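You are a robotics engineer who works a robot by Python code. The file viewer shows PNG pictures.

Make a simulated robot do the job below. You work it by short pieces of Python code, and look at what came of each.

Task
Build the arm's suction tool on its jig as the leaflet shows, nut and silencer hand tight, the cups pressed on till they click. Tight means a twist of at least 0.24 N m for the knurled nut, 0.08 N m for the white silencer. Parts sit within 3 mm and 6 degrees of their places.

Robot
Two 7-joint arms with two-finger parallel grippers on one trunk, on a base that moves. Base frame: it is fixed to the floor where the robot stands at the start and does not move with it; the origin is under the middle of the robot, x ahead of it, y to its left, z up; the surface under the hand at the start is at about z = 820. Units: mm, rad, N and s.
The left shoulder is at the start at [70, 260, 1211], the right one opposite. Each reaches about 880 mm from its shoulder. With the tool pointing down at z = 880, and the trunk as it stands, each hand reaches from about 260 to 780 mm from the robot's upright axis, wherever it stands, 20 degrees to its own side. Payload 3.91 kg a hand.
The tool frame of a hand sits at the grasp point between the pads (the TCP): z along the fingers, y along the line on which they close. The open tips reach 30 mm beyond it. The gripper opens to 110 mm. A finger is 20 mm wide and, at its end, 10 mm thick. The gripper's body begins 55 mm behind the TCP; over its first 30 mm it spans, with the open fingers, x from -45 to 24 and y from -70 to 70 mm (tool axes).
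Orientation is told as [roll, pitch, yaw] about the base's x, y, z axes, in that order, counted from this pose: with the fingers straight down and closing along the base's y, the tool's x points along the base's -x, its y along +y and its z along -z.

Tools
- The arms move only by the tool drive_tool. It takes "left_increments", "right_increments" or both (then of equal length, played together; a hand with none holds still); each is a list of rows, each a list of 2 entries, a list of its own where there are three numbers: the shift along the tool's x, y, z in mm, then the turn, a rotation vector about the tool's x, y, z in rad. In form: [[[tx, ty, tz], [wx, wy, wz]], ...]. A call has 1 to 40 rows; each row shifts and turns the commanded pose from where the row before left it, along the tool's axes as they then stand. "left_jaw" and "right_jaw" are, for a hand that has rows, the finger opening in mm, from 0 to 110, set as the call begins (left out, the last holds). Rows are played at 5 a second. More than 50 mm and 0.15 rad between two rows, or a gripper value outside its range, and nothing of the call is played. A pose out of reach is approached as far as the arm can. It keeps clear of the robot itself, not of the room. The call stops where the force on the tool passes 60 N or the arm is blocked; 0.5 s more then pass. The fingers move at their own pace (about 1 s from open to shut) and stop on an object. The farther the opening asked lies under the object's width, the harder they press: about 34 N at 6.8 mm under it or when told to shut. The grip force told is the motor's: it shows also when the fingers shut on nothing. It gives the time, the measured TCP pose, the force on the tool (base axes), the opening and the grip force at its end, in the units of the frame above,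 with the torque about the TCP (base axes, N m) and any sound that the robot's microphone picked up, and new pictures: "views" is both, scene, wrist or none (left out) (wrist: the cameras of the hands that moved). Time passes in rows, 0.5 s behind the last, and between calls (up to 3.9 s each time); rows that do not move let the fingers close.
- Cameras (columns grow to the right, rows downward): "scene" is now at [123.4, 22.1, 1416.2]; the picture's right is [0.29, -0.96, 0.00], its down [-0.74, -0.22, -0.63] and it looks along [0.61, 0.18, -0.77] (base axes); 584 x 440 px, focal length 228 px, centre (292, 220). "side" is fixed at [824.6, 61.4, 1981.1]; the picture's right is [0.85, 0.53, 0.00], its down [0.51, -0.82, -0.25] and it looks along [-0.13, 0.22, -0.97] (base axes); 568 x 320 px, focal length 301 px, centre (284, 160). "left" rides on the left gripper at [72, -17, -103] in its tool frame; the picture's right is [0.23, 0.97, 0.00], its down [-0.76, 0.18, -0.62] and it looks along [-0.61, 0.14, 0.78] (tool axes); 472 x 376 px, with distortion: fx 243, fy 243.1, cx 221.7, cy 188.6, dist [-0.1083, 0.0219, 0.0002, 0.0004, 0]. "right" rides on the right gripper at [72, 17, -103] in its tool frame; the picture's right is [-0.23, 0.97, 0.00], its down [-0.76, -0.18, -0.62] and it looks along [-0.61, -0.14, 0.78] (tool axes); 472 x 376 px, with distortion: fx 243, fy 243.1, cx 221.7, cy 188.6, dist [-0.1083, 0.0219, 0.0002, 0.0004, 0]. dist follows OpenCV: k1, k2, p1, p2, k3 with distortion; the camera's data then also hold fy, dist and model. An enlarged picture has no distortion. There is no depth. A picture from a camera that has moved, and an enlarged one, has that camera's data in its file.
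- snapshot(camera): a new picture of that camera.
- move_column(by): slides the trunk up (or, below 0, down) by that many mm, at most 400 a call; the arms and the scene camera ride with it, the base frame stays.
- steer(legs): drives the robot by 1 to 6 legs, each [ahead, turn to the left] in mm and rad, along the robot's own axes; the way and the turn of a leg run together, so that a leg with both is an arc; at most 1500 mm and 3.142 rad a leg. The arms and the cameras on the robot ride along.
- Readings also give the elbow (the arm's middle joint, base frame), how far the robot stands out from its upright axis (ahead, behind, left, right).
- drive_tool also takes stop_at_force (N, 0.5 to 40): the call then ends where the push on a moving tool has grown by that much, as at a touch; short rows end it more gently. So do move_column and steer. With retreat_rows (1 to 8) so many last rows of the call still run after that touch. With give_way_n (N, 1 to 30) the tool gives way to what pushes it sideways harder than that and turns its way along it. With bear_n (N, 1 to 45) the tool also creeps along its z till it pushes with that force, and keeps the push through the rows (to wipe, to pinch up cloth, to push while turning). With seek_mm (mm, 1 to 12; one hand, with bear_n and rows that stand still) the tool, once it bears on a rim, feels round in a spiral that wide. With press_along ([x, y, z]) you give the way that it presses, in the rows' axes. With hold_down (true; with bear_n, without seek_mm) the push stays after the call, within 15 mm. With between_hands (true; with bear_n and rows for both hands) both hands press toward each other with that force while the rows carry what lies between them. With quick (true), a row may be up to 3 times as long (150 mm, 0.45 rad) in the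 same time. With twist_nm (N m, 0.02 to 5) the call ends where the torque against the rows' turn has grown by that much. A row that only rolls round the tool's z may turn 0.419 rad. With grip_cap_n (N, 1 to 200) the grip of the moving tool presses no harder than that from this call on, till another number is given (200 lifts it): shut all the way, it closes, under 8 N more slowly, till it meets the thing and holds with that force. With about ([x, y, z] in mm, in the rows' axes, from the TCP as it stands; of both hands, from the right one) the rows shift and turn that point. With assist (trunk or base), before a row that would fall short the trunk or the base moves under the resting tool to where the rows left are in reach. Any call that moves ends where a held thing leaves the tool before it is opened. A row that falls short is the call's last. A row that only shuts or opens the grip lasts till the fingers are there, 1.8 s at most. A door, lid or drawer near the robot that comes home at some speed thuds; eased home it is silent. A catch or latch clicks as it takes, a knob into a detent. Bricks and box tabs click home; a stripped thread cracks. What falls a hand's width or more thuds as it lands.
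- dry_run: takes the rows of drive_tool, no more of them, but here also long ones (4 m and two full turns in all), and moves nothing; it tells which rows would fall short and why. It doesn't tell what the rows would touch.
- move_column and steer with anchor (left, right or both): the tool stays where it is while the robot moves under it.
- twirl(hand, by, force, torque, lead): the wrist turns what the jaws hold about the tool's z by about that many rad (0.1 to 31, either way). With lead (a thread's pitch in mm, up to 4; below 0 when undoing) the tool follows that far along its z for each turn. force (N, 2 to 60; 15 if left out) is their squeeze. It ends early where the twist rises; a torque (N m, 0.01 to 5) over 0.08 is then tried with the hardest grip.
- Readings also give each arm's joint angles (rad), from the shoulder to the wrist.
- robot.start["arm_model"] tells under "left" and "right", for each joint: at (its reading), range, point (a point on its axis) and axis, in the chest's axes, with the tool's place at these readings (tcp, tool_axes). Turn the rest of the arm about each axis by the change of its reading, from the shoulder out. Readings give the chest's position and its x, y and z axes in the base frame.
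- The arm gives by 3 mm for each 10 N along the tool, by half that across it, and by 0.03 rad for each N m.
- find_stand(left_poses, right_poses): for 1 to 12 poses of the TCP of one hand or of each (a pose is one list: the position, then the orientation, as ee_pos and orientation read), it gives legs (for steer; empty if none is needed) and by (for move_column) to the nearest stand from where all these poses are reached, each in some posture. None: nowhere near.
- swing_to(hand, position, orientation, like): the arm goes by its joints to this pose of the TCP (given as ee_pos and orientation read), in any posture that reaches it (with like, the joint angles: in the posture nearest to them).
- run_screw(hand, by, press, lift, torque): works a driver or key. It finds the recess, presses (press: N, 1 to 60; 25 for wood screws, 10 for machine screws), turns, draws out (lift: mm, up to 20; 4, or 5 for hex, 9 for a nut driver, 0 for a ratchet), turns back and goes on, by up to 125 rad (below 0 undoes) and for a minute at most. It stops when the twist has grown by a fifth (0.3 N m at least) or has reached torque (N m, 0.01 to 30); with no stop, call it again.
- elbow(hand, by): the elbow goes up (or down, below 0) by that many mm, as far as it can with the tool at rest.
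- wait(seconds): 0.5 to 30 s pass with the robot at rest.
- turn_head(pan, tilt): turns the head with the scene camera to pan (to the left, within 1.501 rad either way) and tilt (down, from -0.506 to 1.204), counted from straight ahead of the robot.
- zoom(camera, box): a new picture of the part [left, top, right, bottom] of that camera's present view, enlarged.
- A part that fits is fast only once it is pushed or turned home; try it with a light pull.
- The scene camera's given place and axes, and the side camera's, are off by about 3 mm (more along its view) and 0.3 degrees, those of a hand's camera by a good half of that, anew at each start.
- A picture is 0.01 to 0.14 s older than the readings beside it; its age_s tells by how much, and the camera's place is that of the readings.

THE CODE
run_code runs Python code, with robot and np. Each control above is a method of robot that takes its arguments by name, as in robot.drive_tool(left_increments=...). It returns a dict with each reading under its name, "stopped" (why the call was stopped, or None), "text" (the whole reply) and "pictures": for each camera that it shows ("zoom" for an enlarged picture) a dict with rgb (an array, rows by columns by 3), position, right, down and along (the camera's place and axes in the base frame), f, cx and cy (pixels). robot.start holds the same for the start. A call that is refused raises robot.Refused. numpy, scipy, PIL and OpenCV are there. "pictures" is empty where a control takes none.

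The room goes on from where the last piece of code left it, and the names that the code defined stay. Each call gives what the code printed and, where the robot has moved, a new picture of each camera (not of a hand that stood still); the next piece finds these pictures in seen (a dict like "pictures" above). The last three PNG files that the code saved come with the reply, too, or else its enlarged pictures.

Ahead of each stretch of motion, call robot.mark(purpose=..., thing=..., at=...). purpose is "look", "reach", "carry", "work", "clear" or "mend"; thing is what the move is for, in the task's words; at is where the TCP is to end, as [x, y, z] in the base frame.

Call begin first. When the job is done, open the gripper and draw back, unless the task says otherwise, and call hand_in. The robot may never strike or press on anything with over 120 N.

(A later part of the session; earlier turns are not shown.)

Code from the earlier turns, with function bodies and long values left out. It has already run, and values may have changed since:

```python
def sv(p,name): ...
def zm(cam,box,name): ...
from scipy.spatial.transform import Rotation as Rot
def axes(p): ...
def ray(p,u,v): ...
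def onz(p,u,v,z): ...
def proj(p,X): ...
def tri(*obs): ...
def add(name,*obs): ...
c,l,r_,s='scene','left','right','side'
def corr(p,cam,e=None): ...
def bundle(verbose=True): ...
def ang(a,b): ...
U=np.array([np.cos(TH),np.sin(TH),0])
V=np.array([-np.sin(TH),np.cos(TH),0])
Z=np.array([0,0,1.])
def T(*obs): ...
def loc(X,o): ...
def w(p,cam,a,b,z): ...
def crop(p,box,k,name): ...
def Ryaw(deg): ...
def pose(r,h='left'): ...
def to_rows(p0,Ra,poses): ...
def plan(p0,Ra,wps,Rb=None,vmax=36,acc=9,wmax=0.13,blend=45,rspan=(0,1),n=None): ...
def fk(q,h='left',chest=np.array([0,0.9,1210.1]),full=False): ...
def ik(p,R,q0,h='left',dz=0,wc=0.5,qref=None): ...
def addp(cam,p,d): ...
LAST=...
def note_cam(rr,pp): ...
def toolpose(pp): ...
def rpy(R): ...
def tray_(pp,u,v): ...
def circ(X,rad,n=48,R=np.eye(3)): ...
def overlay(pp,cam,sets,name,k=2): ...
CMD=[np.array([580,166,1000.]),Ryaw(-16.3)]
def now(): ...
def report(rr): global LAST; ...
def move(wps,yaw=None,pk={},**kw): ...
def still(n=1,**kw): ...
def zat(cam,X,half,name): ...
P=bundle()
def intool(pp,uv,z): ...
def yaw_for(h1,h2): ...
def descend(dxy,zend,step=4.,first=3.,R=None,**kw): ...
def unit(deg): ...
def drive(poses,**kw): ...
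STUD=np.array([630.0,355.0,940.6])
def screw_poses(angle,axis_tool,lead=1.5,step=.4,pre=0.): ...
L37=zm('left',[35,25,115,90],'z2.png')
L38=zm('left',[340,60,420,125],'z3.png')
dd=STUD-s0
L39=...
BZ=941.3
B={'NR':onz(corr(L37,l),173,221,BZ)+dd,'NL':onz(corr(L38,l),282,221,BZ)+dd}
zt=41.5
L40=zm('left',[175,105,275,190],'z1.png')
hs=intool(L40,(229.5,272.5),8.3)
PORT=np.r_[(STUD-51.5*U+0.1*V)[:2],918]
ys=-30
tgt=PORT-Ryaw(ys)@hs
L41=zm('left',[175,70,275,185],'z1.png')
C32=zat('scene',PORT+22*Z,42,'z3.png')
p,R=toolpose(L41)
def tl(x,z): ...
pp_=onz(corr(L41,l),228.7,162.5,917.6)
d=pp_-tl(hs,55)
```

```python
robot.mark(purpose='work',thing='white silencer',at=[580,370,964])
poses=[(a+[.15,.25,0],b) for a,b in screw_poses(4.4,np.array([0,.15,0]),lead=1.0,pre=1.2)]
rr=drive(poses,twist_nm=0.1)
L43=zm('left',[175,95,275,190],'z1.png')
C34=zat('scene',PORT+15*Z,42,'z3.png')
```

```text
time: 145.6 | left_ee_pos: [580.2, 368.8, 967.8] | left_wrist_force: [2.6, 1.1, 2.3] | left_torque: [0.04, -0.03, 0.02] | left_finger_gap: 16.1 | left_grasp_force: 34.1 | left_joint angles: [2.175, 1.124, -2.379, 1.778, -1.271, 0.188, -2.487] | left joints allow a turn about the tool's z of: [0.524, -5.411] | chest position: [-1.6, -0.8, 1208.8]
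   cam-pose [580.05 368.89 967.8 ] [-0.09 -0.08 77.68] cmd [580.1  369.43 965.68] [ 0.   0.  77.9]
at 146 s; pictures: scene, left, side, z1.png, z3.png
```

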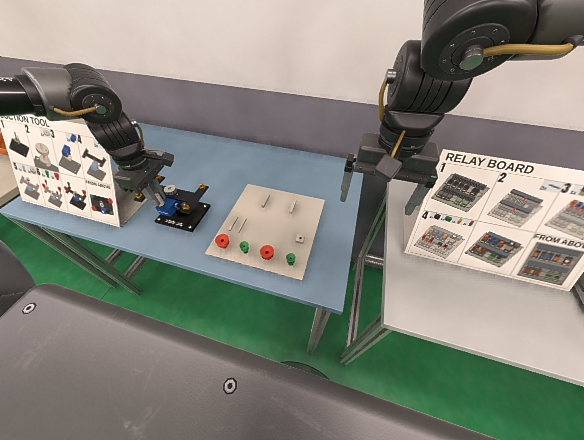

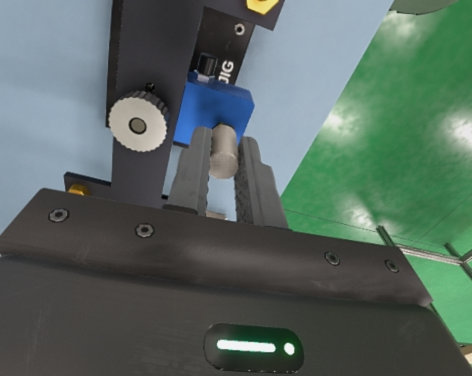

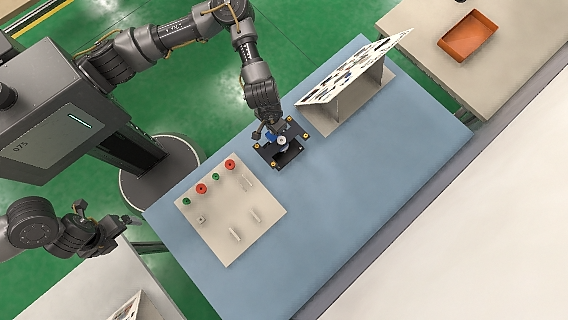

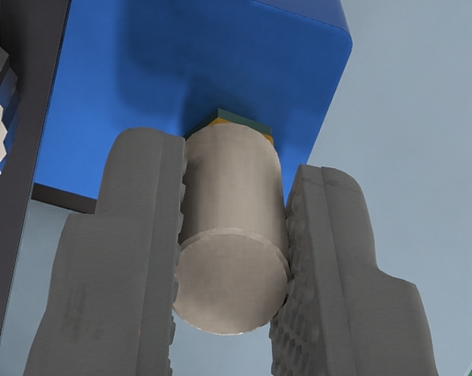

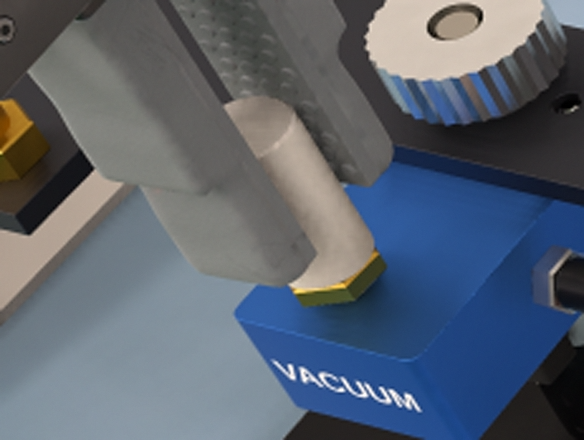

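```python
Rs=CMD[1].copy(); ps=CMD[0].copy(); ax=ps+[.1,.05,.6]
poses=[(ps,Rs)]+[(ps,Rs@Rot.from_rotvec([0,0,-.4*i]).as_matrix()) for i in range(1,10)]+[(ax,Rs@Rot.from_rotvec([0,0,-3.74]).as_matrix())]
drive(poses,left_jaw=26)
rr=robot.twirl(hand='left',by=31,force=12,torque=0.12,lead=1.0)
p,R=report(rr)
L44=zm('left',[175,95,275,190],'z1.png')
C35=zat('scene',PORT+15*Z,42,'z3.png')
```

```text
time: 148.5 | left_ee_pos: [580.7, 369.4, 966.6] | left_wrist_force: [0.2, -0.1, -0.8] | left_torque: [-0.02, 0.01, -0.03] | left_finger_gap: 26.3 | left_grasp_force: 0.0 | left_joint angles: [2.04, 1.166, -2.166, 1.759, -1.381, 0.145, 1.23] | left joints allow a turn about the tool's z of: [4.189, -1.745] | chest position: [-1.5, -0.7, 1209.1]
   cam-pose [581.25 368.56 966.11] [  0.05  -0.13 -67.66] cmd [580.2  369.48 966.28] [  0.     0.   -67.82]
time: 187.6 | left_ee_pos: [583.0, 369.3, 965.0] | left_wrist_force: [0.8, 0.4, -0.5] | left_mean force: [-0.28, -0.14, 0.28] | left_torque: [0.02, -0.03, 0.02] | left_finger_gap: 27.7 | left_grasp_force: 0.0 | left_joint angles: [2.018, 1.157, -2.147, 1.738, -1.391, 0.152, -1.045] | chest position: [-1.4, -0.7, 1208.6] | fingers rolled: 14.382 | strokes: 7 | stopped: the twist at the wrist rose to the torque asked for
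   cam-pose [581.78 368.18 964.77] [  0.11  -0.79 162.48] cmd [580.2  369.48 966.28] [  0.     0.   -67.82]
at 188 s; pictures: scene, left, side, z1.png, z3.png
```

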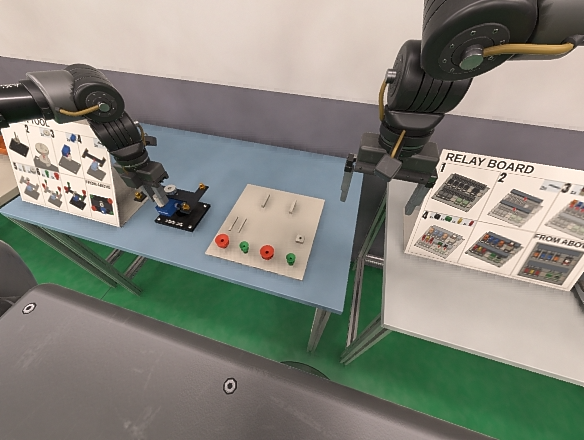

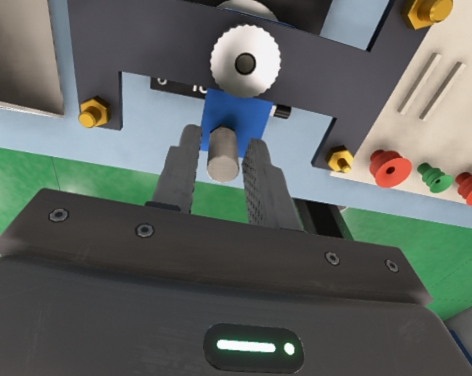

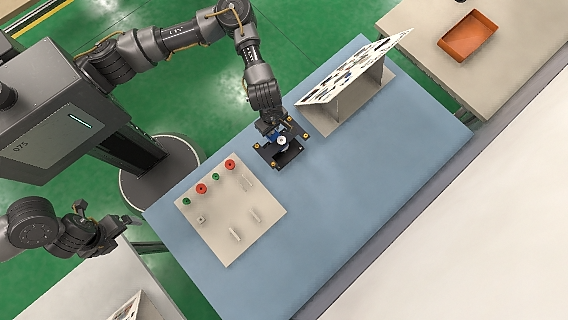

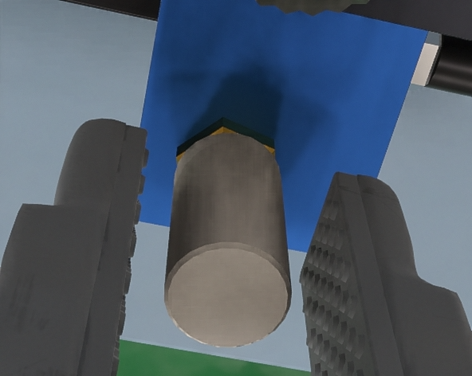

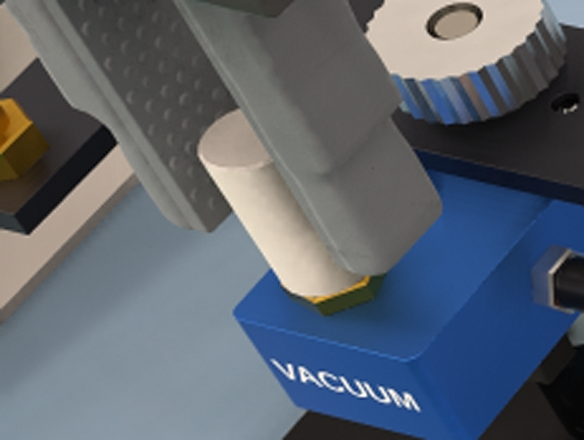

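```python
X=T((l,L44,227.5,297),(c,C35,241,138)); print('silencer top',X)
sx=onz(corr(C35,c),457,21,940.6); print('stud in this view',sx)
pt=PORT+np.r_[(sx-STUD)[:2],0]
overlay(C35,c,[circ(pt,9.6,24),circ(pt+5*Z,9.6,24),circ(pt+38*Z,8.5,24)],'z3.png')
CG=zat('scene',P['green1']-10*Z,32,'z1.png'); CR=zat('scene',P['red1']-10*Z,32,'z2.png')
def at(n,z): return np.r_[P[n][:2],z]
overlay(CG,c,[circ(at('green1',863),13.3,24),circ(at('green1',851),11.5,24),circ(at('green1',844),11.5,24),circ(at('green1',828),7.3,24)],'z1.png')
overlay(CR,c,[circ(at('red1',863),20,24),circ(at('red1',851),17.5,24),circ(at('red1',844),17.5,24),circ(at('red1',828),9,24)],'z2.png')
```

```text
silencer top (array([580.3  , 368.921, 958.456]), array([0.583, 0.583]))
stud in this view [631.115 354.016 940.6  ]
at 188 s; pictures: z3.png, z1.png, z2.png
```

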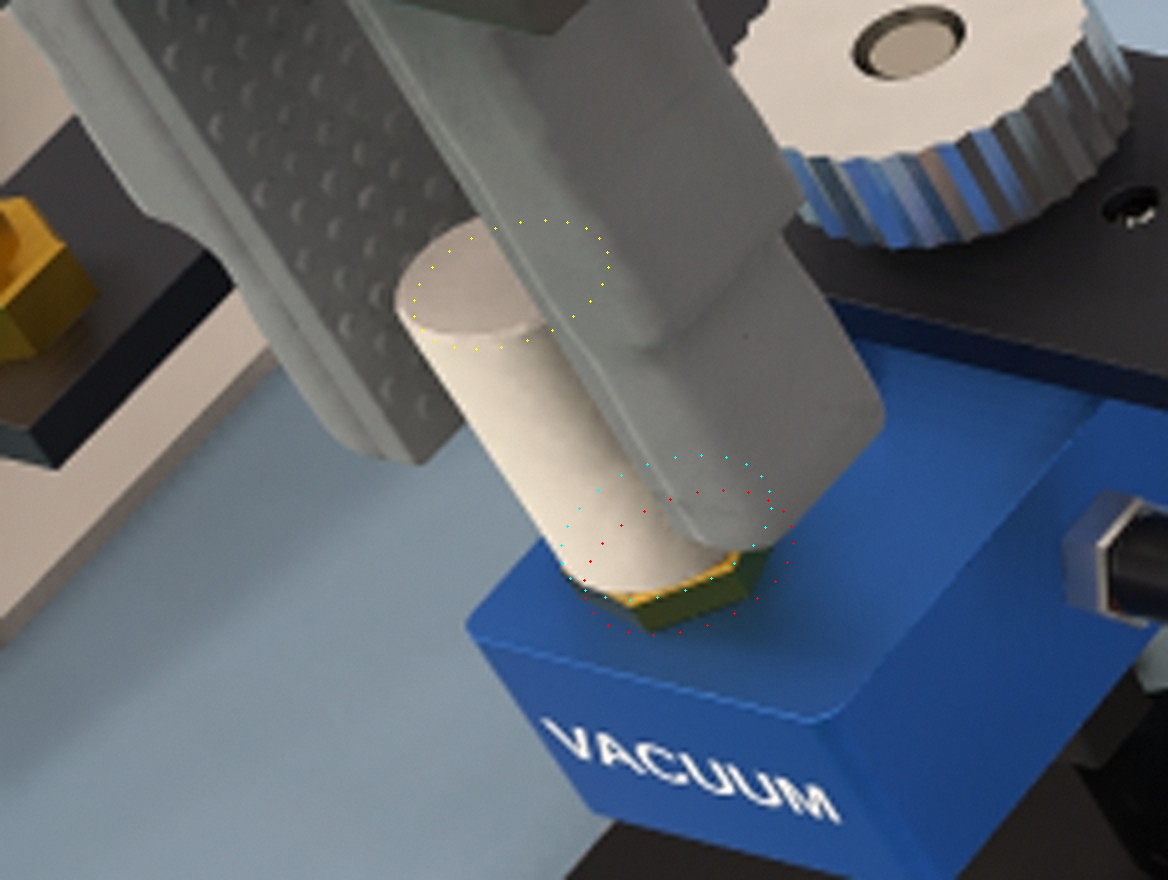

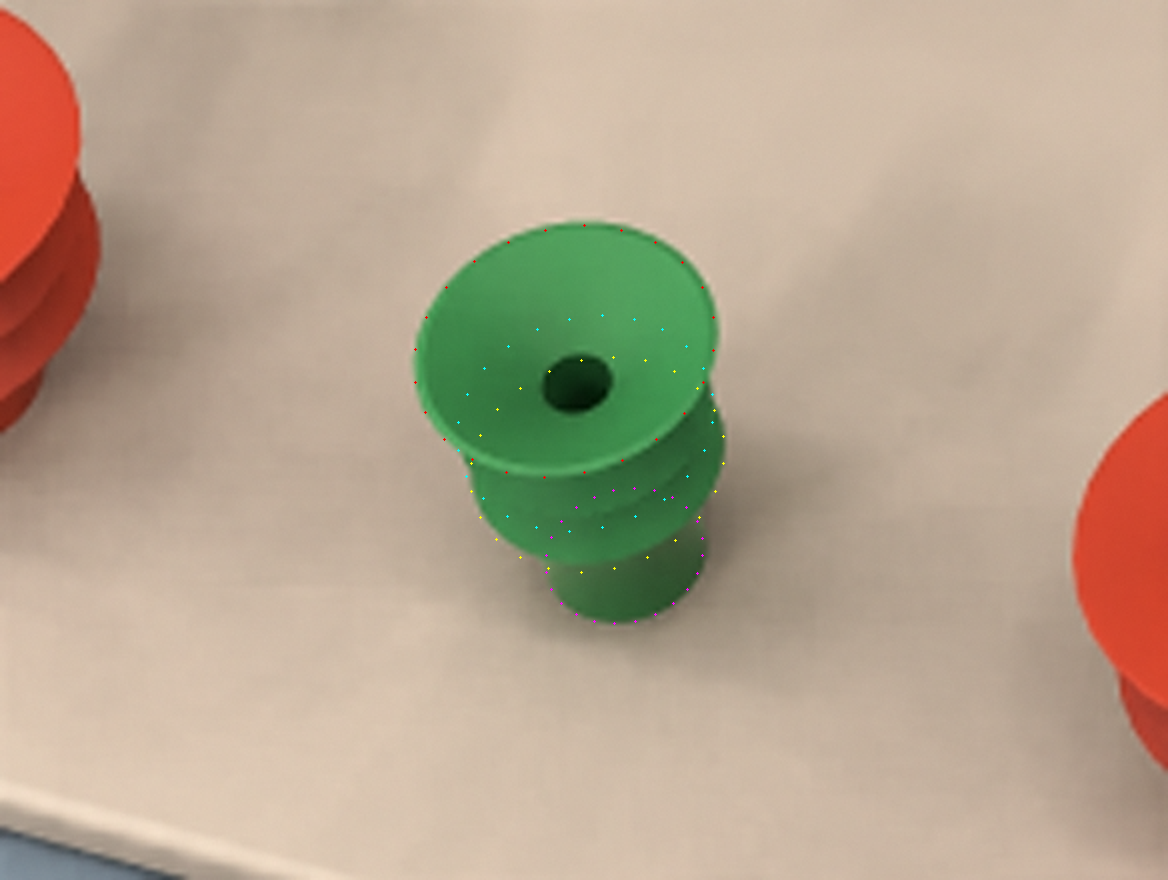

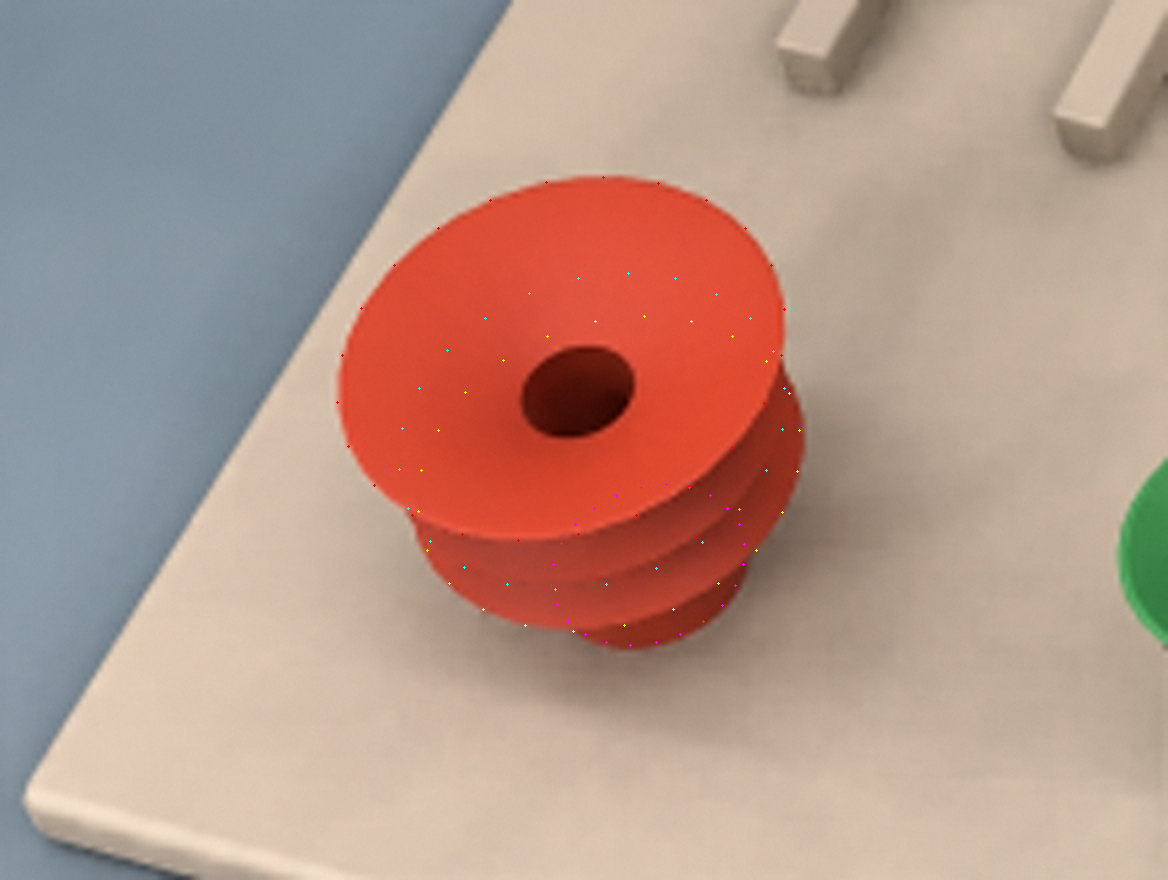

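```python
def resync(k=1.0):
    p,R=now(); p2,R2=pose(LAST); Rm=Rot.from_matrix([R,R2]).mean().as_matrix()
    CMD[0]=CMD[0]+k*((p+p2)/2-CMD[0]); CMD[1]=CMD[1]@Rot.from_rotvec(k*Rot.from_matrix(CMD[1].T@Rm).as_rotvec()).as_matrix()
resync(); print(CMD[0],rpy(CMD[1]))
YC=-40
def to_cup(n,thing,jaw,zup=1020):
    g=P[n]
    robot.mark(purpose='reach',thing=thing,at=[float(g[0]),float(g[1]),871])
    poses=plan(CMD[0],CMD[1],[np.r_[CMD[0][:2],zup],np.r_[g[:2],zup-25],np.r_[g[:2],905]],Ryaw(YC),rspan=(.15,1),blend=35,wmax=.148)
    dr=robot.dry_run(left_increments=to_rows(*CMD,poses)); print(len(poses),dr['text'])
    assert 'fall short' not in dr['text']
    drive(poses,left_jaw=jaw)
    pp=zm('left',[165,85,285,180],'z1.png'); print(proj(corr(pp,l),g)); return pp
L45=to_cup('green1','green cup',46,zup=1025)
C36=zat('scene',PORT+15*Z,42,'z3.png')
```

```text
[582.392 368.741 964.887] [  0.054  -0.741 162.4  ]
32 every row is in reach
time: 194.5 | left_ee_pos: [481.1, 124.4, 906.2] | left_wrist_force: [0.2, 0.5, 0.2] | left_torque: [0.0, 0.02, 0.02] | left_finger_gap: 45.7 | left_grasp_force: 0.1 | left_joint angles: [1.796, 0.641, -2.079, 2.178, -1.166, -0.056, 2.644] | left joints allow a turn about the tool's z of: [5.585, -0.349] | chest position: [-1.4, -1.0, 1208.7]
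   cam-pose [481.14 121.86 904.82] [  0.05   0.02 -39.76] cmd [478.97 123.08 905.  ] [  0.   0. -40.]
[228.734 183.911]
at 195 s; pictures: scene, left, side, z1.png, z3.png
```

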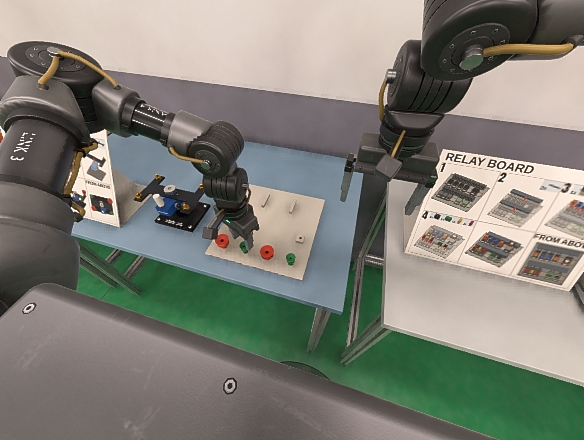

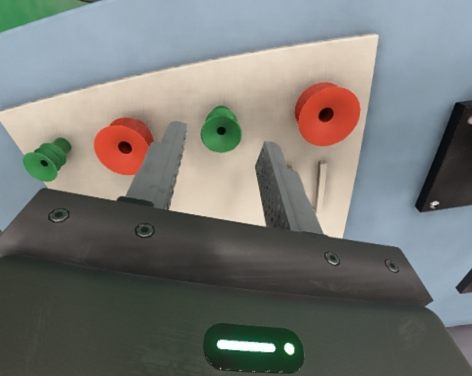

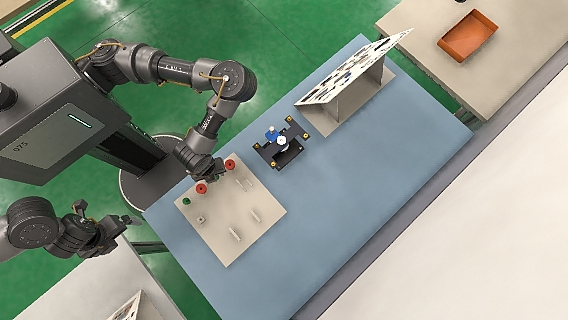

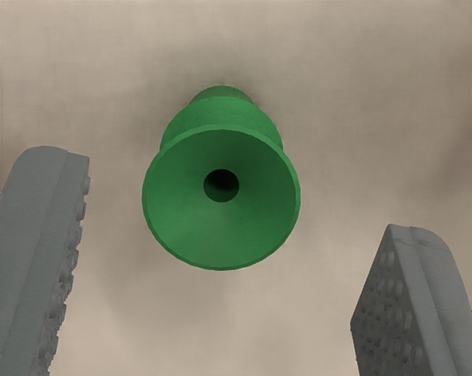

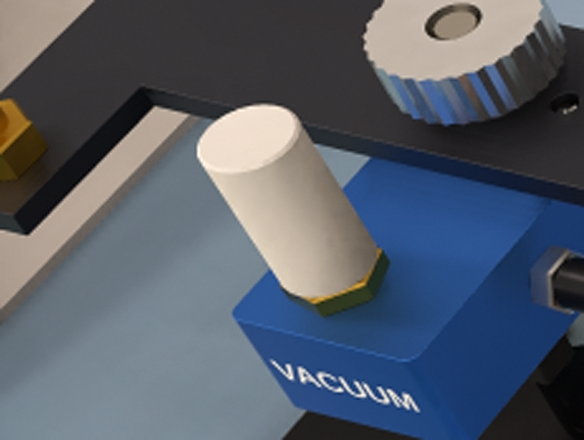

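```python
a=np.mean([onz(corr(C32,c),*uv,918) for uv in [(242,329),(424,375)]],0); b=np.mean([onz(corr(C36,c),*uv,918) for uv in [(233,312),(416,360)]],0)
pt=onz(corr(C32,c),350,299.5,918)+b-a
print('hex corners radius at block level',[np.linalg.norm(onz(corr(C36,c),*uv,918)-pt).round(1) for uv in [(326,317),(372,298),(390,264)]],
      'side',np.linalg.norm(onz(corr(C36,c),326,317,918)-onz(corr(C36,c),372,298,918)).round(1))
def grip_cup(pp,uv,n,jaw):
    p,R=toolpose(pp); zt=(p[2]+LAST['left_ee_pos'][2]+CMD[0][2])/3-P[n][2]
    h=intool(pp,uv,zt); print('cup in hand',h)
    move([CMD[0]+R@(h-[0,0,14])],left_jaw=jaw)
    still(1,left_jaw=0)
    return zm('left',[165,105,285,205],'z1.png')
L46=grip_cup(L45,(221.3,185.7),'green1',42)
C37=zat('scene',P['green1']-5*Z,40,'z3.png')
```

```text
hex corners radius at block level [np.float64(9.0), np.float64(8.3), np.float64(9.1)] side 8.7
cup in hand [ 1.568 -1.623 48.408]
time: 195.8 | left_ee_pos: [475.8, 123.1, 871.1] | left_wrist_force: [0.9, 0.1, 0.0] | left_torque: [0.0, 0.01, 0.03] | left_finger_gap: 41.8 | left_grasp_force: 0.0 | left_joint angles: [1.71, 0.628, -2.094, 2.142, -1.138, -0.134, 2.62] | left joints allow a turn about the tool's z of: [5.585, -0.349] | chest position: [-1.4, -0.9, 1208.7]
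   cam-pose [477.3  122.94 870.04] [ -0.03   0.14 -39.7 ] cmd [476.74 122.87 870.59] [  0.   0. -40.]
time: 196.8 | left_ee_pos: [476.0, 123.0, 871.1] | left_wrist_force: [0.2, 0.1, 0.1] | left_mean force: [-0.27, -0.01, 0.21] | left_torque: [0.0, -0.01, 0.0] | left_finger_gap: 24.9 | left_grasp_force: 34.1 | left_joint angles: [1.71, 0.628, -2.094, 2.142, -1.136, -0.133, 2.618] | left joints allow a turn about the tool's z of: [5.585, -0.349] | chest position: [-1.6, -1.0, 1208.7]
   cam-pose [477.45 122.86 870.04] [ -0.07   0.13 -39.72] cmd [476.74 122.87 870.59] [  0.   0. -40.]
at 197 s; pictures: scene, left, side, z1.png, z3.png
```

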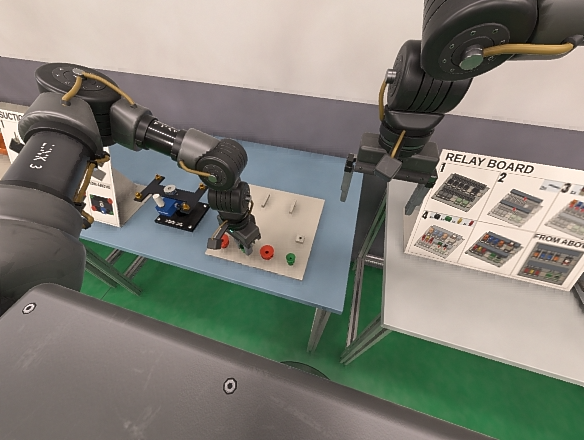

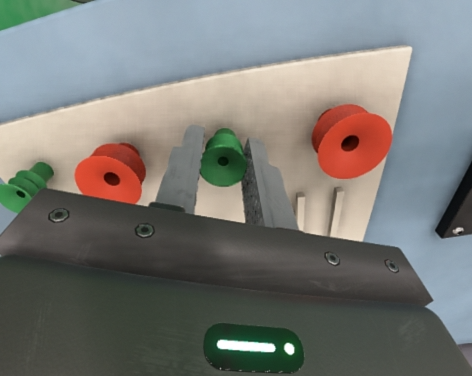

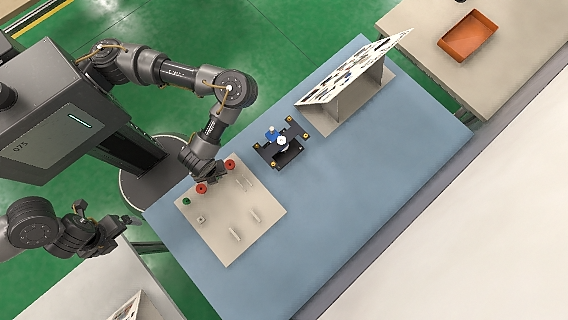

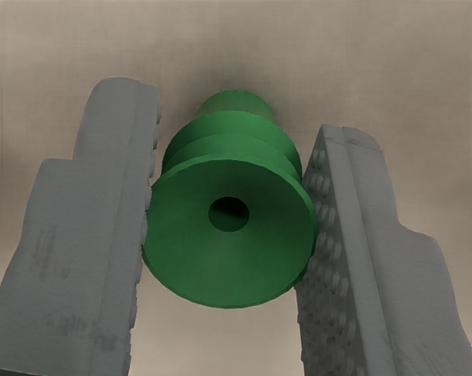

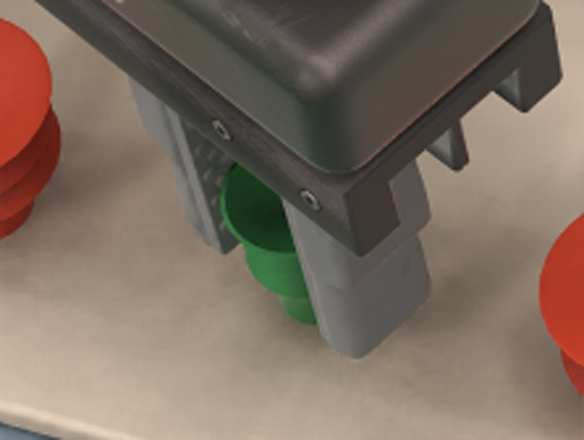

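```python
B={k:np.r_[(STUD+a*U+b*V)[:2],BZ] for k,(a,b) in dict(FL=(45.1,80),FR=(45.1,-80),NL=(-44.8,80),NR=(-44.9,-80)).items()}
hc=intool(L46,(229,214.5),13.6); e=intool(L46,(233,89.5),42.6); print(hc,e,np.linalg.norm((e-hc)[:2]))
def carry_cup(k,thing,zh):
    tgt=B[k]-Ryaw(YC)@hc; tgt[2]=zh
    robot.mark(purpose='carry',thing=thing,at=[float(tgt[0]),float(tgt[1]),975])
    poses=plan(CMD[0],CMD[1],[np.r_[CMD[0][:2],1030],np.r_[tgt[:2],1048],tgt],Ryaw(YC),blend=60)
    dr=robot.dry_run(left_increments=to_rows(*CMD,poses+[(np.r_[tgt[:2],965],Ryaw(YC))])); print(len(poses),dr['text'])
    assert 'fall short' not in dr['text']
    drive(poses)
    return zm('left',[165,95,285,195],'z1.png'), zat('scene',B[k]+18*Z,42,'z3.png')
L47,C38=carry_cup('FL','green cup',1008)
print(proj(corr(L47,l),B['FL']),proj(corr(C38,c),B['FL']))
```

```text
[-0.389  0.144 13.6  ] [ 6.69  -0.803 42.6  ] 7.142336722525148
22 every row is in reach
time: 202.1 | left_ee_pos: [694.8, 418.3, 1009.0] | left_wrist_force: [0.9, -0.7, 0.7] | left_torque: [0.01, -0.01, 0.04] | left_finger_gap: 24.9 | left_grasp_force: 34.3 | left_joint angles: [2.04, 0.867, -2.412, 1.054, -1.306, 0.487, 1.292] | left joints allow a turn about the tool's z of: [4.363, -1.745] | chest position: [-1.4, -0.8, 1209.3]
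   cam-pose [ 695.39  419.44 1008.66] [  0.06   0.06 -39.74] cmd [ 695.35  419.27 1008.  ] [  0.   0. -40.]
[227.484 108.307] [343.873 299.436]
at 202 s; pictures: scene, left, side, z1.png, z3.png
```

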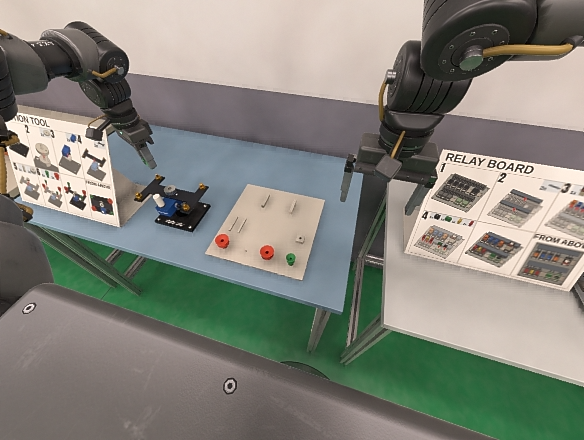

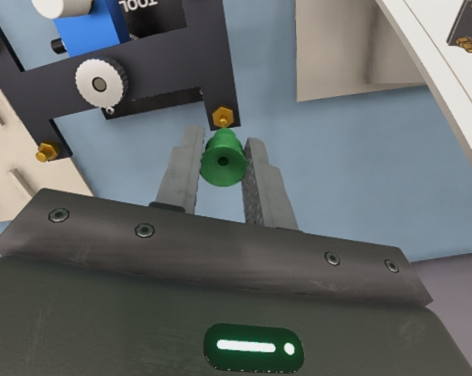

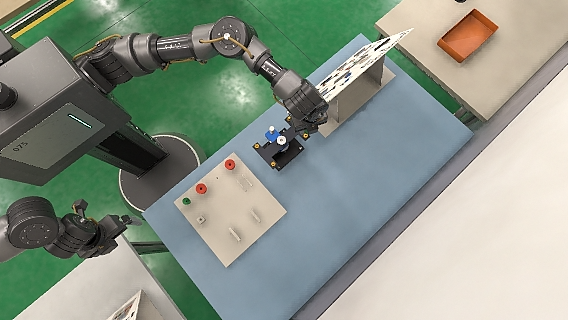

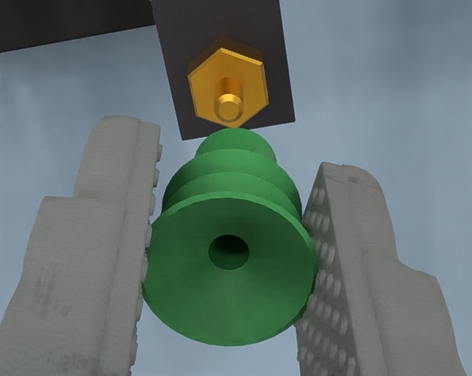

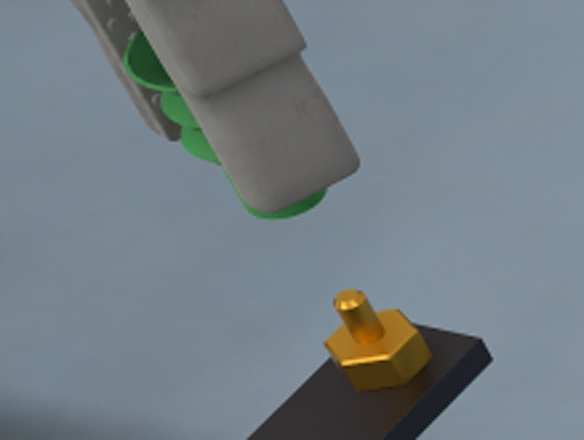

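```python
def cup_offset(pp,uv,zb=42.6):
    p,R=toolpose(pp); ztrue=(p[2]+LAST['left_ee_pos'][2]+CMD[0][2])/3
    b=onz(corr(pp,l),*uv,BZ+p[2]-ztrue); d=b-(p+R@np.r_[hc[:2],zb]); print('barb',b,'offset',d); return d
d=cup_offset(L47,(228.7,110.5))
p,R=toolpose(L47); print('cup in scene',proj(corr(C38,c),p+R@np.r_[hc[:2],42.6]))
rr=descend(d[:2],973,first=5,step=3.5,stop_at_force=5)
L48=zm('left',[165,95,285,195],'z1.png'); C39=zat('scene',B['FL']+10*Z,42,'z3.png')
```

```text
barb [696.221 419.16  941.407] offset [  0.452  -0.201 -24.653]
cup in scene [284.574 199.15 ]
time: 204.4 | left_ee_pos: [695.7, 419.1, 984.0] | left_wrist_force: [-0.1, -0.5, 0.3] | left_torque: [0.0, 0.0, 0.0] | left_finger_gap: 24.9 | left_grasp_force: 33.9 | left_joint angles: [1.984, 0.878, -2.389, 1.052, -1.265, 0.464, 1.304] | left joints allow a turn about the tool's z of: [4.363, -1.745] | chest position: [-1.3, -0.9, 1209.2] | stopped in row 9 (left hand): the force on the tool changed by as much as was asked; the commanded pose now lies on the row's line, as far along as the tool got
   cam-pose [695.99 421.51 982.81] [  0.08   0.11 -39.67] cmd [695.8  419.07 973.  ] [  0.   0. -40.]
at 204 s; pictures: scene, left, side, z1.png, z3.png
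```

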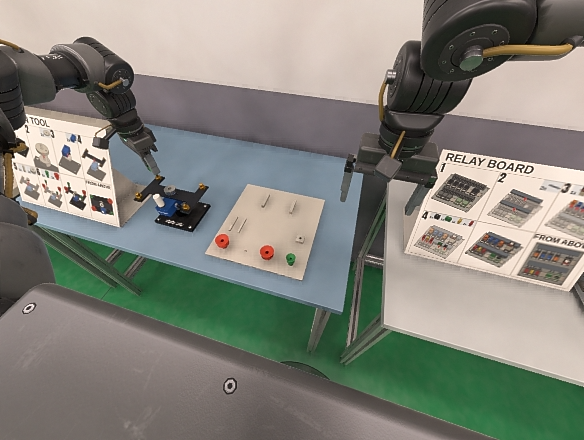

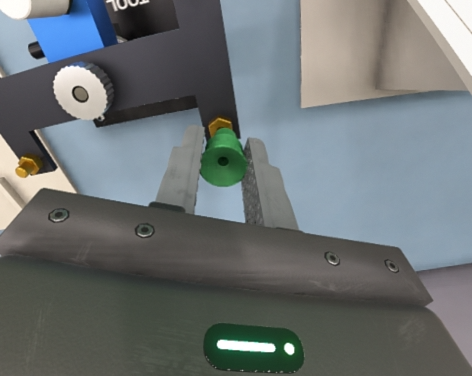

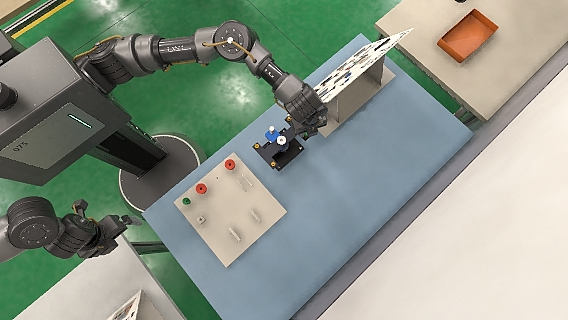

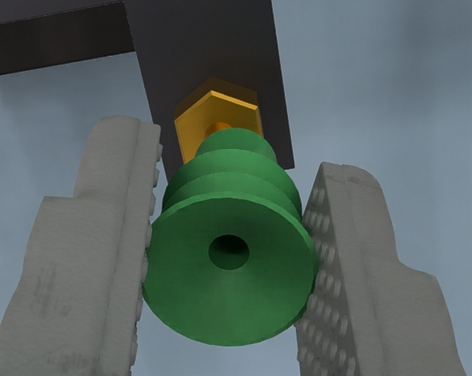

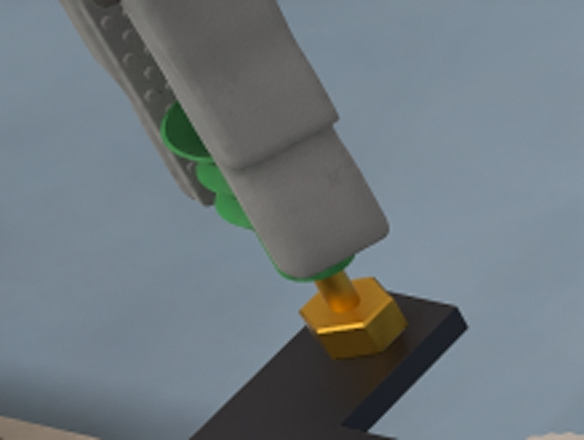

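```python
L49=zm('left',[195,108,250,152],'z1.png')
# hex top corners seen before (L47) and now (L48), in the hand's frame
p,R=toolpose(L47)
b0=intool(L47,(228.7,110.5),67.3)
a0=np.array([intool(L47,uv,77.3) for uv in [(221,47.5),(263,62),(188.5,75)]])
a1=np.array([intool(L48,uv,52.6) for uv in [(210,90),(259,106),(174.5,121)]])
print(b0,a0,a1,a1-a0)
bn=b0+(a1-a0).mean(0); print('barb in hand now',bn,'cup',hc,'move',CMD[1]@np.r_[(bn-hc)[:2],0])
p,R=toolpose(L48); print('barb by cam pose',p+R@bn)
```

```text
[-0.911  0.26  67.3  ] [[ 7.582 -3.36  77.3  ]
 [ 6.642  5.694 77.3  ]
 [ 0.462 -8.61  77.3  ]] [[  8.341  -5.421  52.6  ]
 [  7.436   3.95   52.6  ]
 [  1.041 -10.503  52.6  ]] [[  0.759  -2.061 -24.7  ]
 [  0.794  -1.744 -24.7  ]
 [  0.578  -1.893 -24.7  ]]
barb in hand now [-0.201 -1.64  42.6  ] cup [-0.389  0.144 13.6  ] move [-1.29  -1.246 -0.   ]
barb by cam pose [695.07  420.224 940.203]
at 204 s; pictures: z1.png
```

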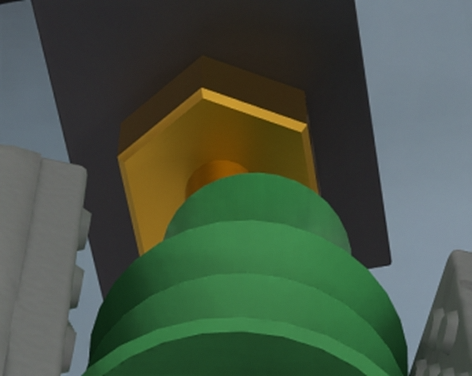

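```python
rr=descend((-1.29,-1.25),973,first=-0.4,step=2,stop_at_force=6)
L48=zm('left',[165,95,285,195],'z1.png'); C39=zat('scene',B['FL']+10*Z,42,'z3.png')
```

```text
time: 206.1 | left_ee_pos: [694.3, 418.7, 975.1] | left_wrist_force: [2.3, 1.4, 3.7] | left_torque: [0.04, -0.08, 0.03] | left_finger_gap: 24.9 | left_grasp_force: 34.0 | left_joint angles: [1.969, 0.89, -2.374, 1.077, -1.25, 0.44, 1.323] | left joints allow a turn about the tool's z of: [4.363, -1.745] | chest position: [-1.5, -0.9, 1209.3]
   cam-pose [693.75 419.19 974.61] [  0.2   -0.02 -39.79] cmd [694.51 417.82 973.  ] [  0.   0. -40.]
at 206 s; pictures: scene, left, side, z1.png, z3.png
```

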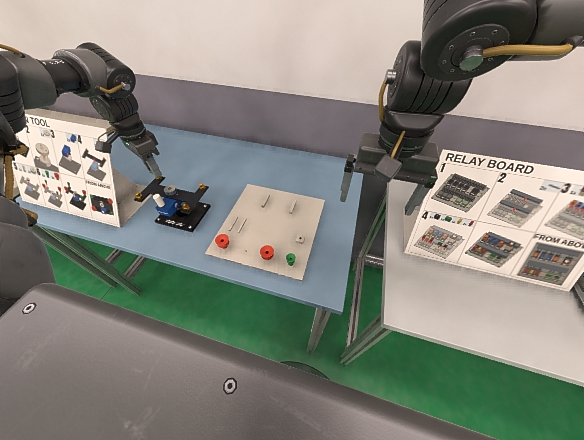

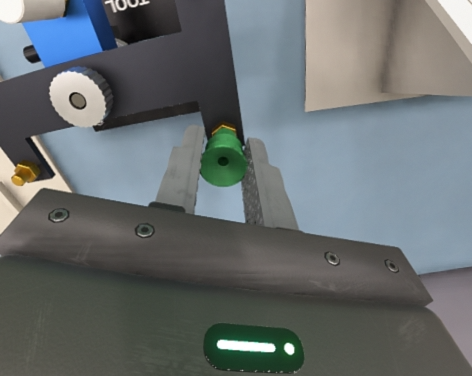

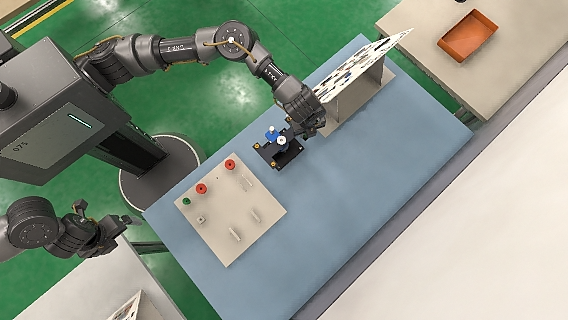

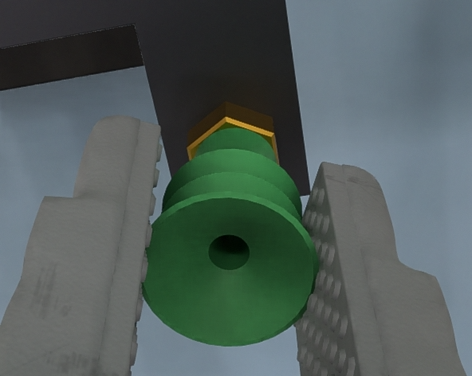

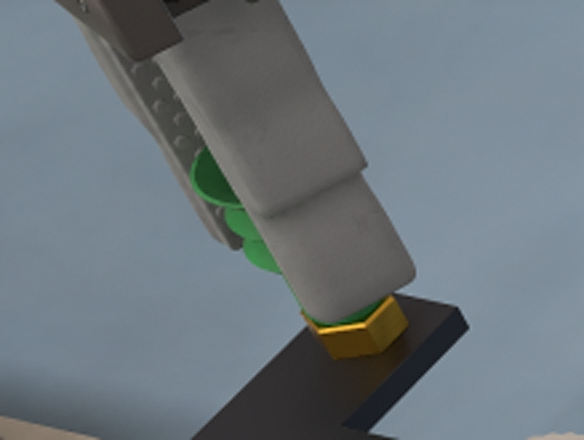

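```python
robot.mark(purpose='work',thing='green cup',at=[695,419,973])
rr=descend((.3,.2),CMD[0][2]-8,first=1,step=1.2,stop_at_force=20)
L48=zm('left',[165,95,285,195],'z1.png'); C39=zat('scene',B['FL']+10*Z,42,'z3.png')
```

```text
time: 207.7 | left_ee_pos: [693.0, 417.9, 973.5] | left_wrist_force: [4.7, 5.7, 17.8] | left_torque: [-0.08, 0.08, 0.0] | left_finger_gap: 24.9 | left_grasp_force: 33.9 | left_joint angles: [1.958, 0.89, -2.372, 1.061, -1.244, 0.449, 1.314] | left joints allow a turn about the tool's z of: [4.363, -1.745] | chest position: [-1.1, 0.3, 1210.2] | heard: snap
   cam-pose [694.22 417.6  973.61] [ -0.01  -0.31 -39.75] cmd [694.81 418.02 965.  ] [  0.   0. -40.]
at 208 s; pictures: scene, side, z1.png, z3.png
```

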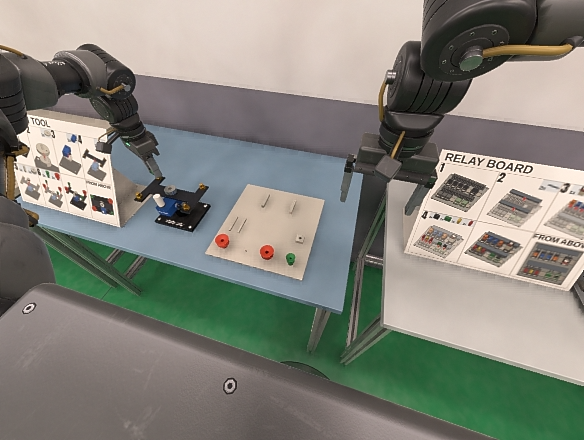

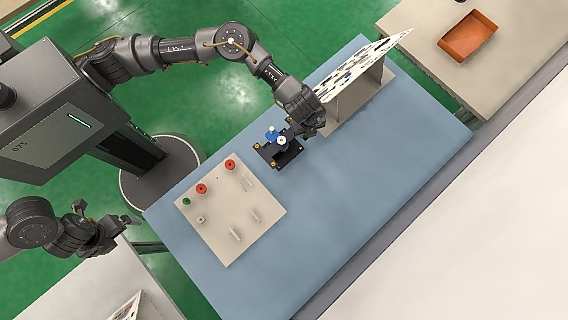

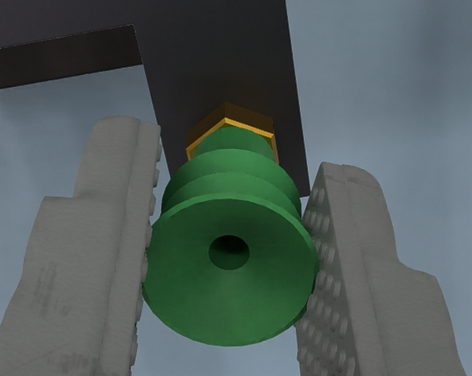

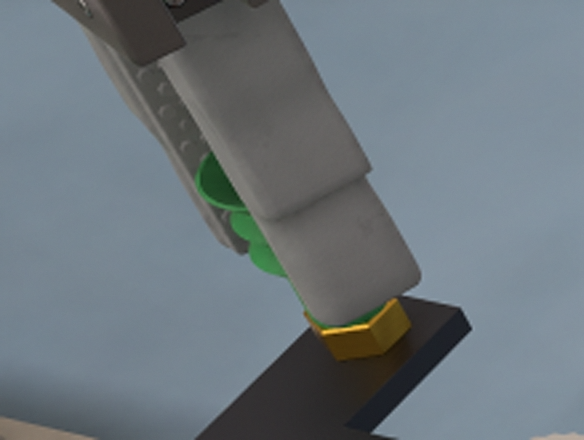

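```python
def pull(zc):
    a=CMD[0].copy(); zs=[a[2]+(zc-a[2])*f for f in (.45,.8,1,1,1)]
    return drive([(np.r_[a[:2],z],CMD[1]) for z in zs])
rr=pull(975.6)
```

```text
time: 208.8 | left_ee_pos: [693.4, 418.4, 973.4] | left_wrist_force: [3.4, 3.5, -0.5] | left_mean force: [3.38, 2.45, -2.27] | left_torque: [-0.13, 0.1, -0.05] | left_finger_gap: 24.9 | left_grasp_force: 33.1 | left_joint angles: [1.963, 0.89, -2.368, 1.065, -1.255, 0.452, 1.311] | left joints allow a turn about the tool's z of: [4.363, -1.745] | chest position: [-0.0, 0.5, 1209.4]
   cam-pose [693.22 419.16 973.77] [ -0.42  -0.13 -39.71] cmd [694.81 418.02 975.6 ] [  0.   0. -40.]
at 209 s; pictures: scene, side
```

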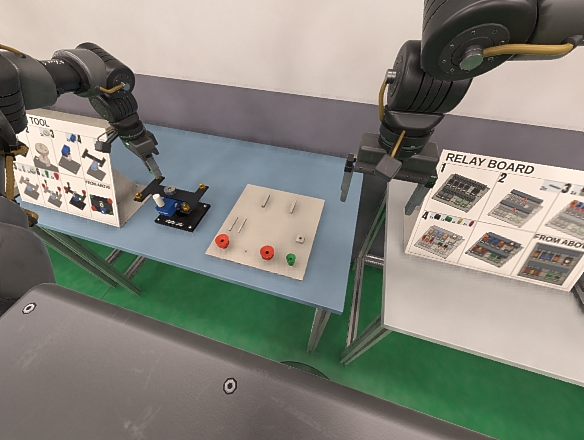

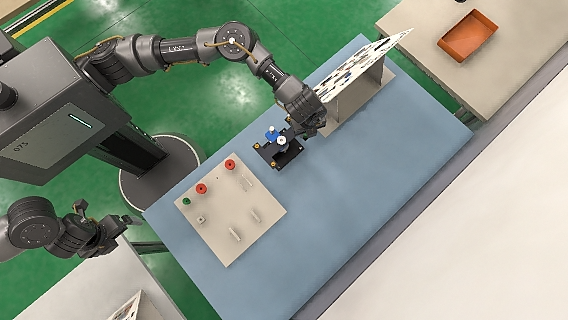

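```python
def to_cup(n,thing,jaw,zup=1035):
    g=P[n]
    robot.mark(purpose='reach',thing=thing,at=[float(g[0]),float(g[1]),871])
    poses=[(CMD[0].copy(),CMD[1].copy())]+plan(CMD[0],CMD[1],[np.r_[CMD[0][:2],zup],np.r_[g[:2],zup-20],np.r_[g[:2],905]],Ryaw(YC),rspan=(.15,1),blend=35,wmax=.148)
    dr=robot.dry_run(left_increments=to_rows(*CMD,poses)); print(len(poses),dr['text'])
    assert 'fall short' not in dr['text']
    drive(poses,left_jaw=jaw)
    pp=zm('left',[165,85,285,180],'z1.png'); print(proj(corr(pp,l),g)); return pp
L50=to_cup('red2','red cup',58)
C40=zat('scene',STUD,85,'z3.png')
```

```text
24 every row is in reach
time: 214.8 | left_ee_pos: [458.8, 55.8, 905.2] | left_wrist_force: [-0.1, 0.2, -0.3] | left_torque: [-0.03, 0.03, 0.0] | left_finger_gap: 58.0 | left_grasp_force: 0.1 | left_joint angles: [1.78, 0.44, -2.046, 2.155, -1.148, -0.049, 2.824] | left joints allow a turn about the tool's z of: [5.76, -0.175] | chest position: [0.3, -0.1, 1210.4]
   cam-pose [458.54  55.87 904.17] [  0.02  -0.11 -39.83] cmd [459.15  55.99 905.  ] [  0.   0. -40.]
[230.45  201.644]
at 215 s; pictures: scene, left, side, z1.png, z3.png
```

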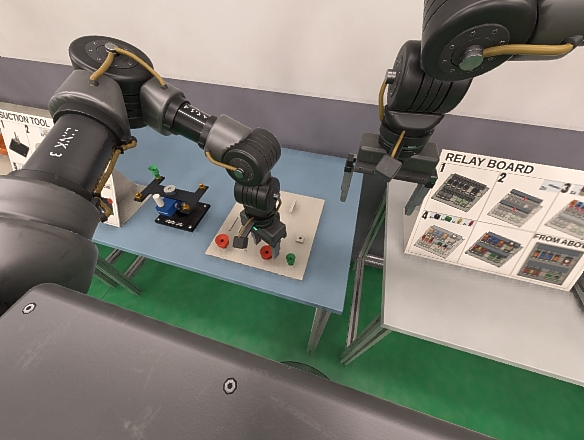

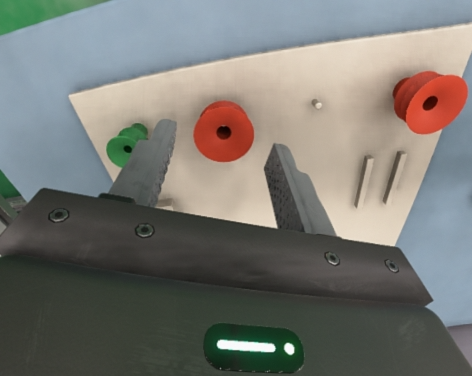

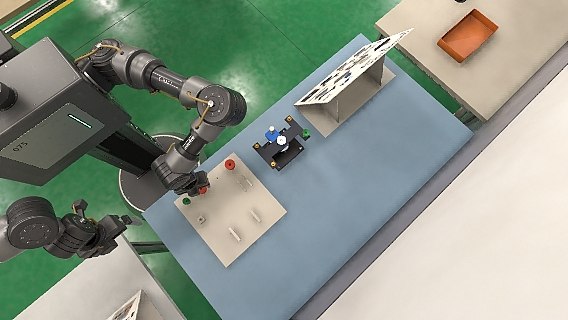

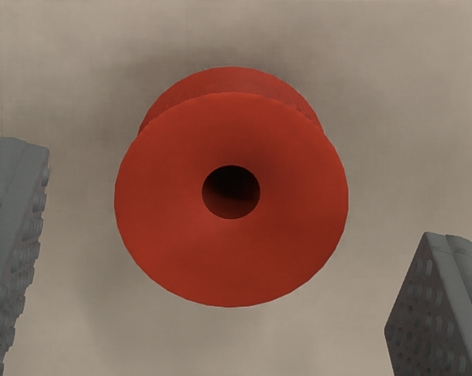

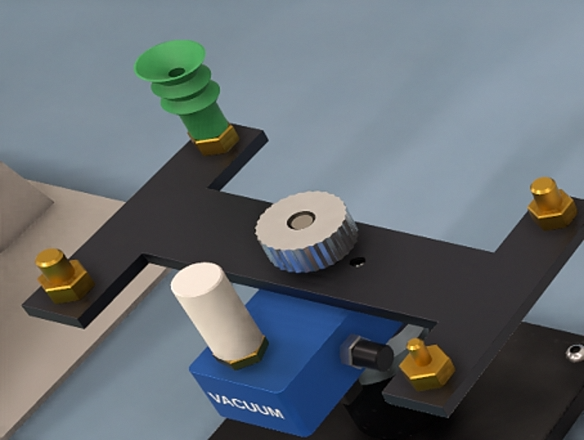

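```python
L51=grip_cup(L50,(231,192.3),'red2',58); sv(L51,'z2.png')
assert 35<LAST['left_finger_gap']<41
hc=np.array([0,0,13.8])
L52,C41=carry_cup('FR','red cup',1016)
print(proj(corr(L52,l),B['FR']),proj(corr(C41,c),B['FR']))
```

```text
cup in hand [ 1.158  0.221 47.52 ]
time: 216.3 | left_ee_pos: [456.7, 56.2, 870.6] | left_wrist_force: [0.1, -0.2, -0.5] | left_torque: [-0.03, -0.01, 0.01] | left_finger_gap: 58.0 | left_grasp_force: 0.0 | left_joint angles: [1.714, 0.426, -2.089, 2.115, -1.108, -0.119, 2.793] | left joints allow a turn about the tool's z of: [5.76, -0.175] | chest position: [0.4, 0.4, 1209.2]
   cam-pose [457.07  55.74 871.17] [  0.08  -0.1  -39.85] cmd [458.46  56.87 871.48] [  0.   0. -40.]
time: 217.3 | left_ee_pos: [457.0, 56.2, 870.9] | left_wrist_force: [-1.1, -0.9, 0.2] | left_mean force: [-0.14, -0.1, 0.38] | left_torque: [-0.02, 0.05, -0.02] | left_finger_gap: 37.9 | left_grasp_force: 33.6 | left_joint angles: [1.714, 0.428, -2.087, 2.115, -1.11, -0.117, 2.791] | left joints allow a turn about the tool's z of: [5.76, -0.175] | chest position: [0.5, 0.4, 1209.2]
   cam-pose [457.36  55.72 871.51] [  0.04  -0.06 -39.87] cmd [458.46  56.87 871.48] [  0.   0. -40.]
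18 every row is in reach
time: 221.2 | left_ee_pos: [650.1, 266.9, 1016.7] | left_wrist_force: [-0.2, 0.3, -1.2] | left_torque: [-0.03, 0.03, -0.01] | left_finger_gap: 37.9 | left_grasp_force: 34.1 | left_joint angles: [2.103, 0.796, -2.293, 1.552, -1.253, 0.368, 1.845] | left joints allow a turn about the tool's z of: [4.887, -1.222] | chest position: [-0.1, -0.0, 1210.6]
   cam-pose [ 648.79  267.8  1016.24] [  0.01  -0.09 -39.83] cmd [ 650.83  265.56 1016.  ] [  0.   0. -40.]
[223.252 103.346] [328.59  299.022]
at 221 s; pictures: scene, left, side, z2.png, z1.png, z3.png
```

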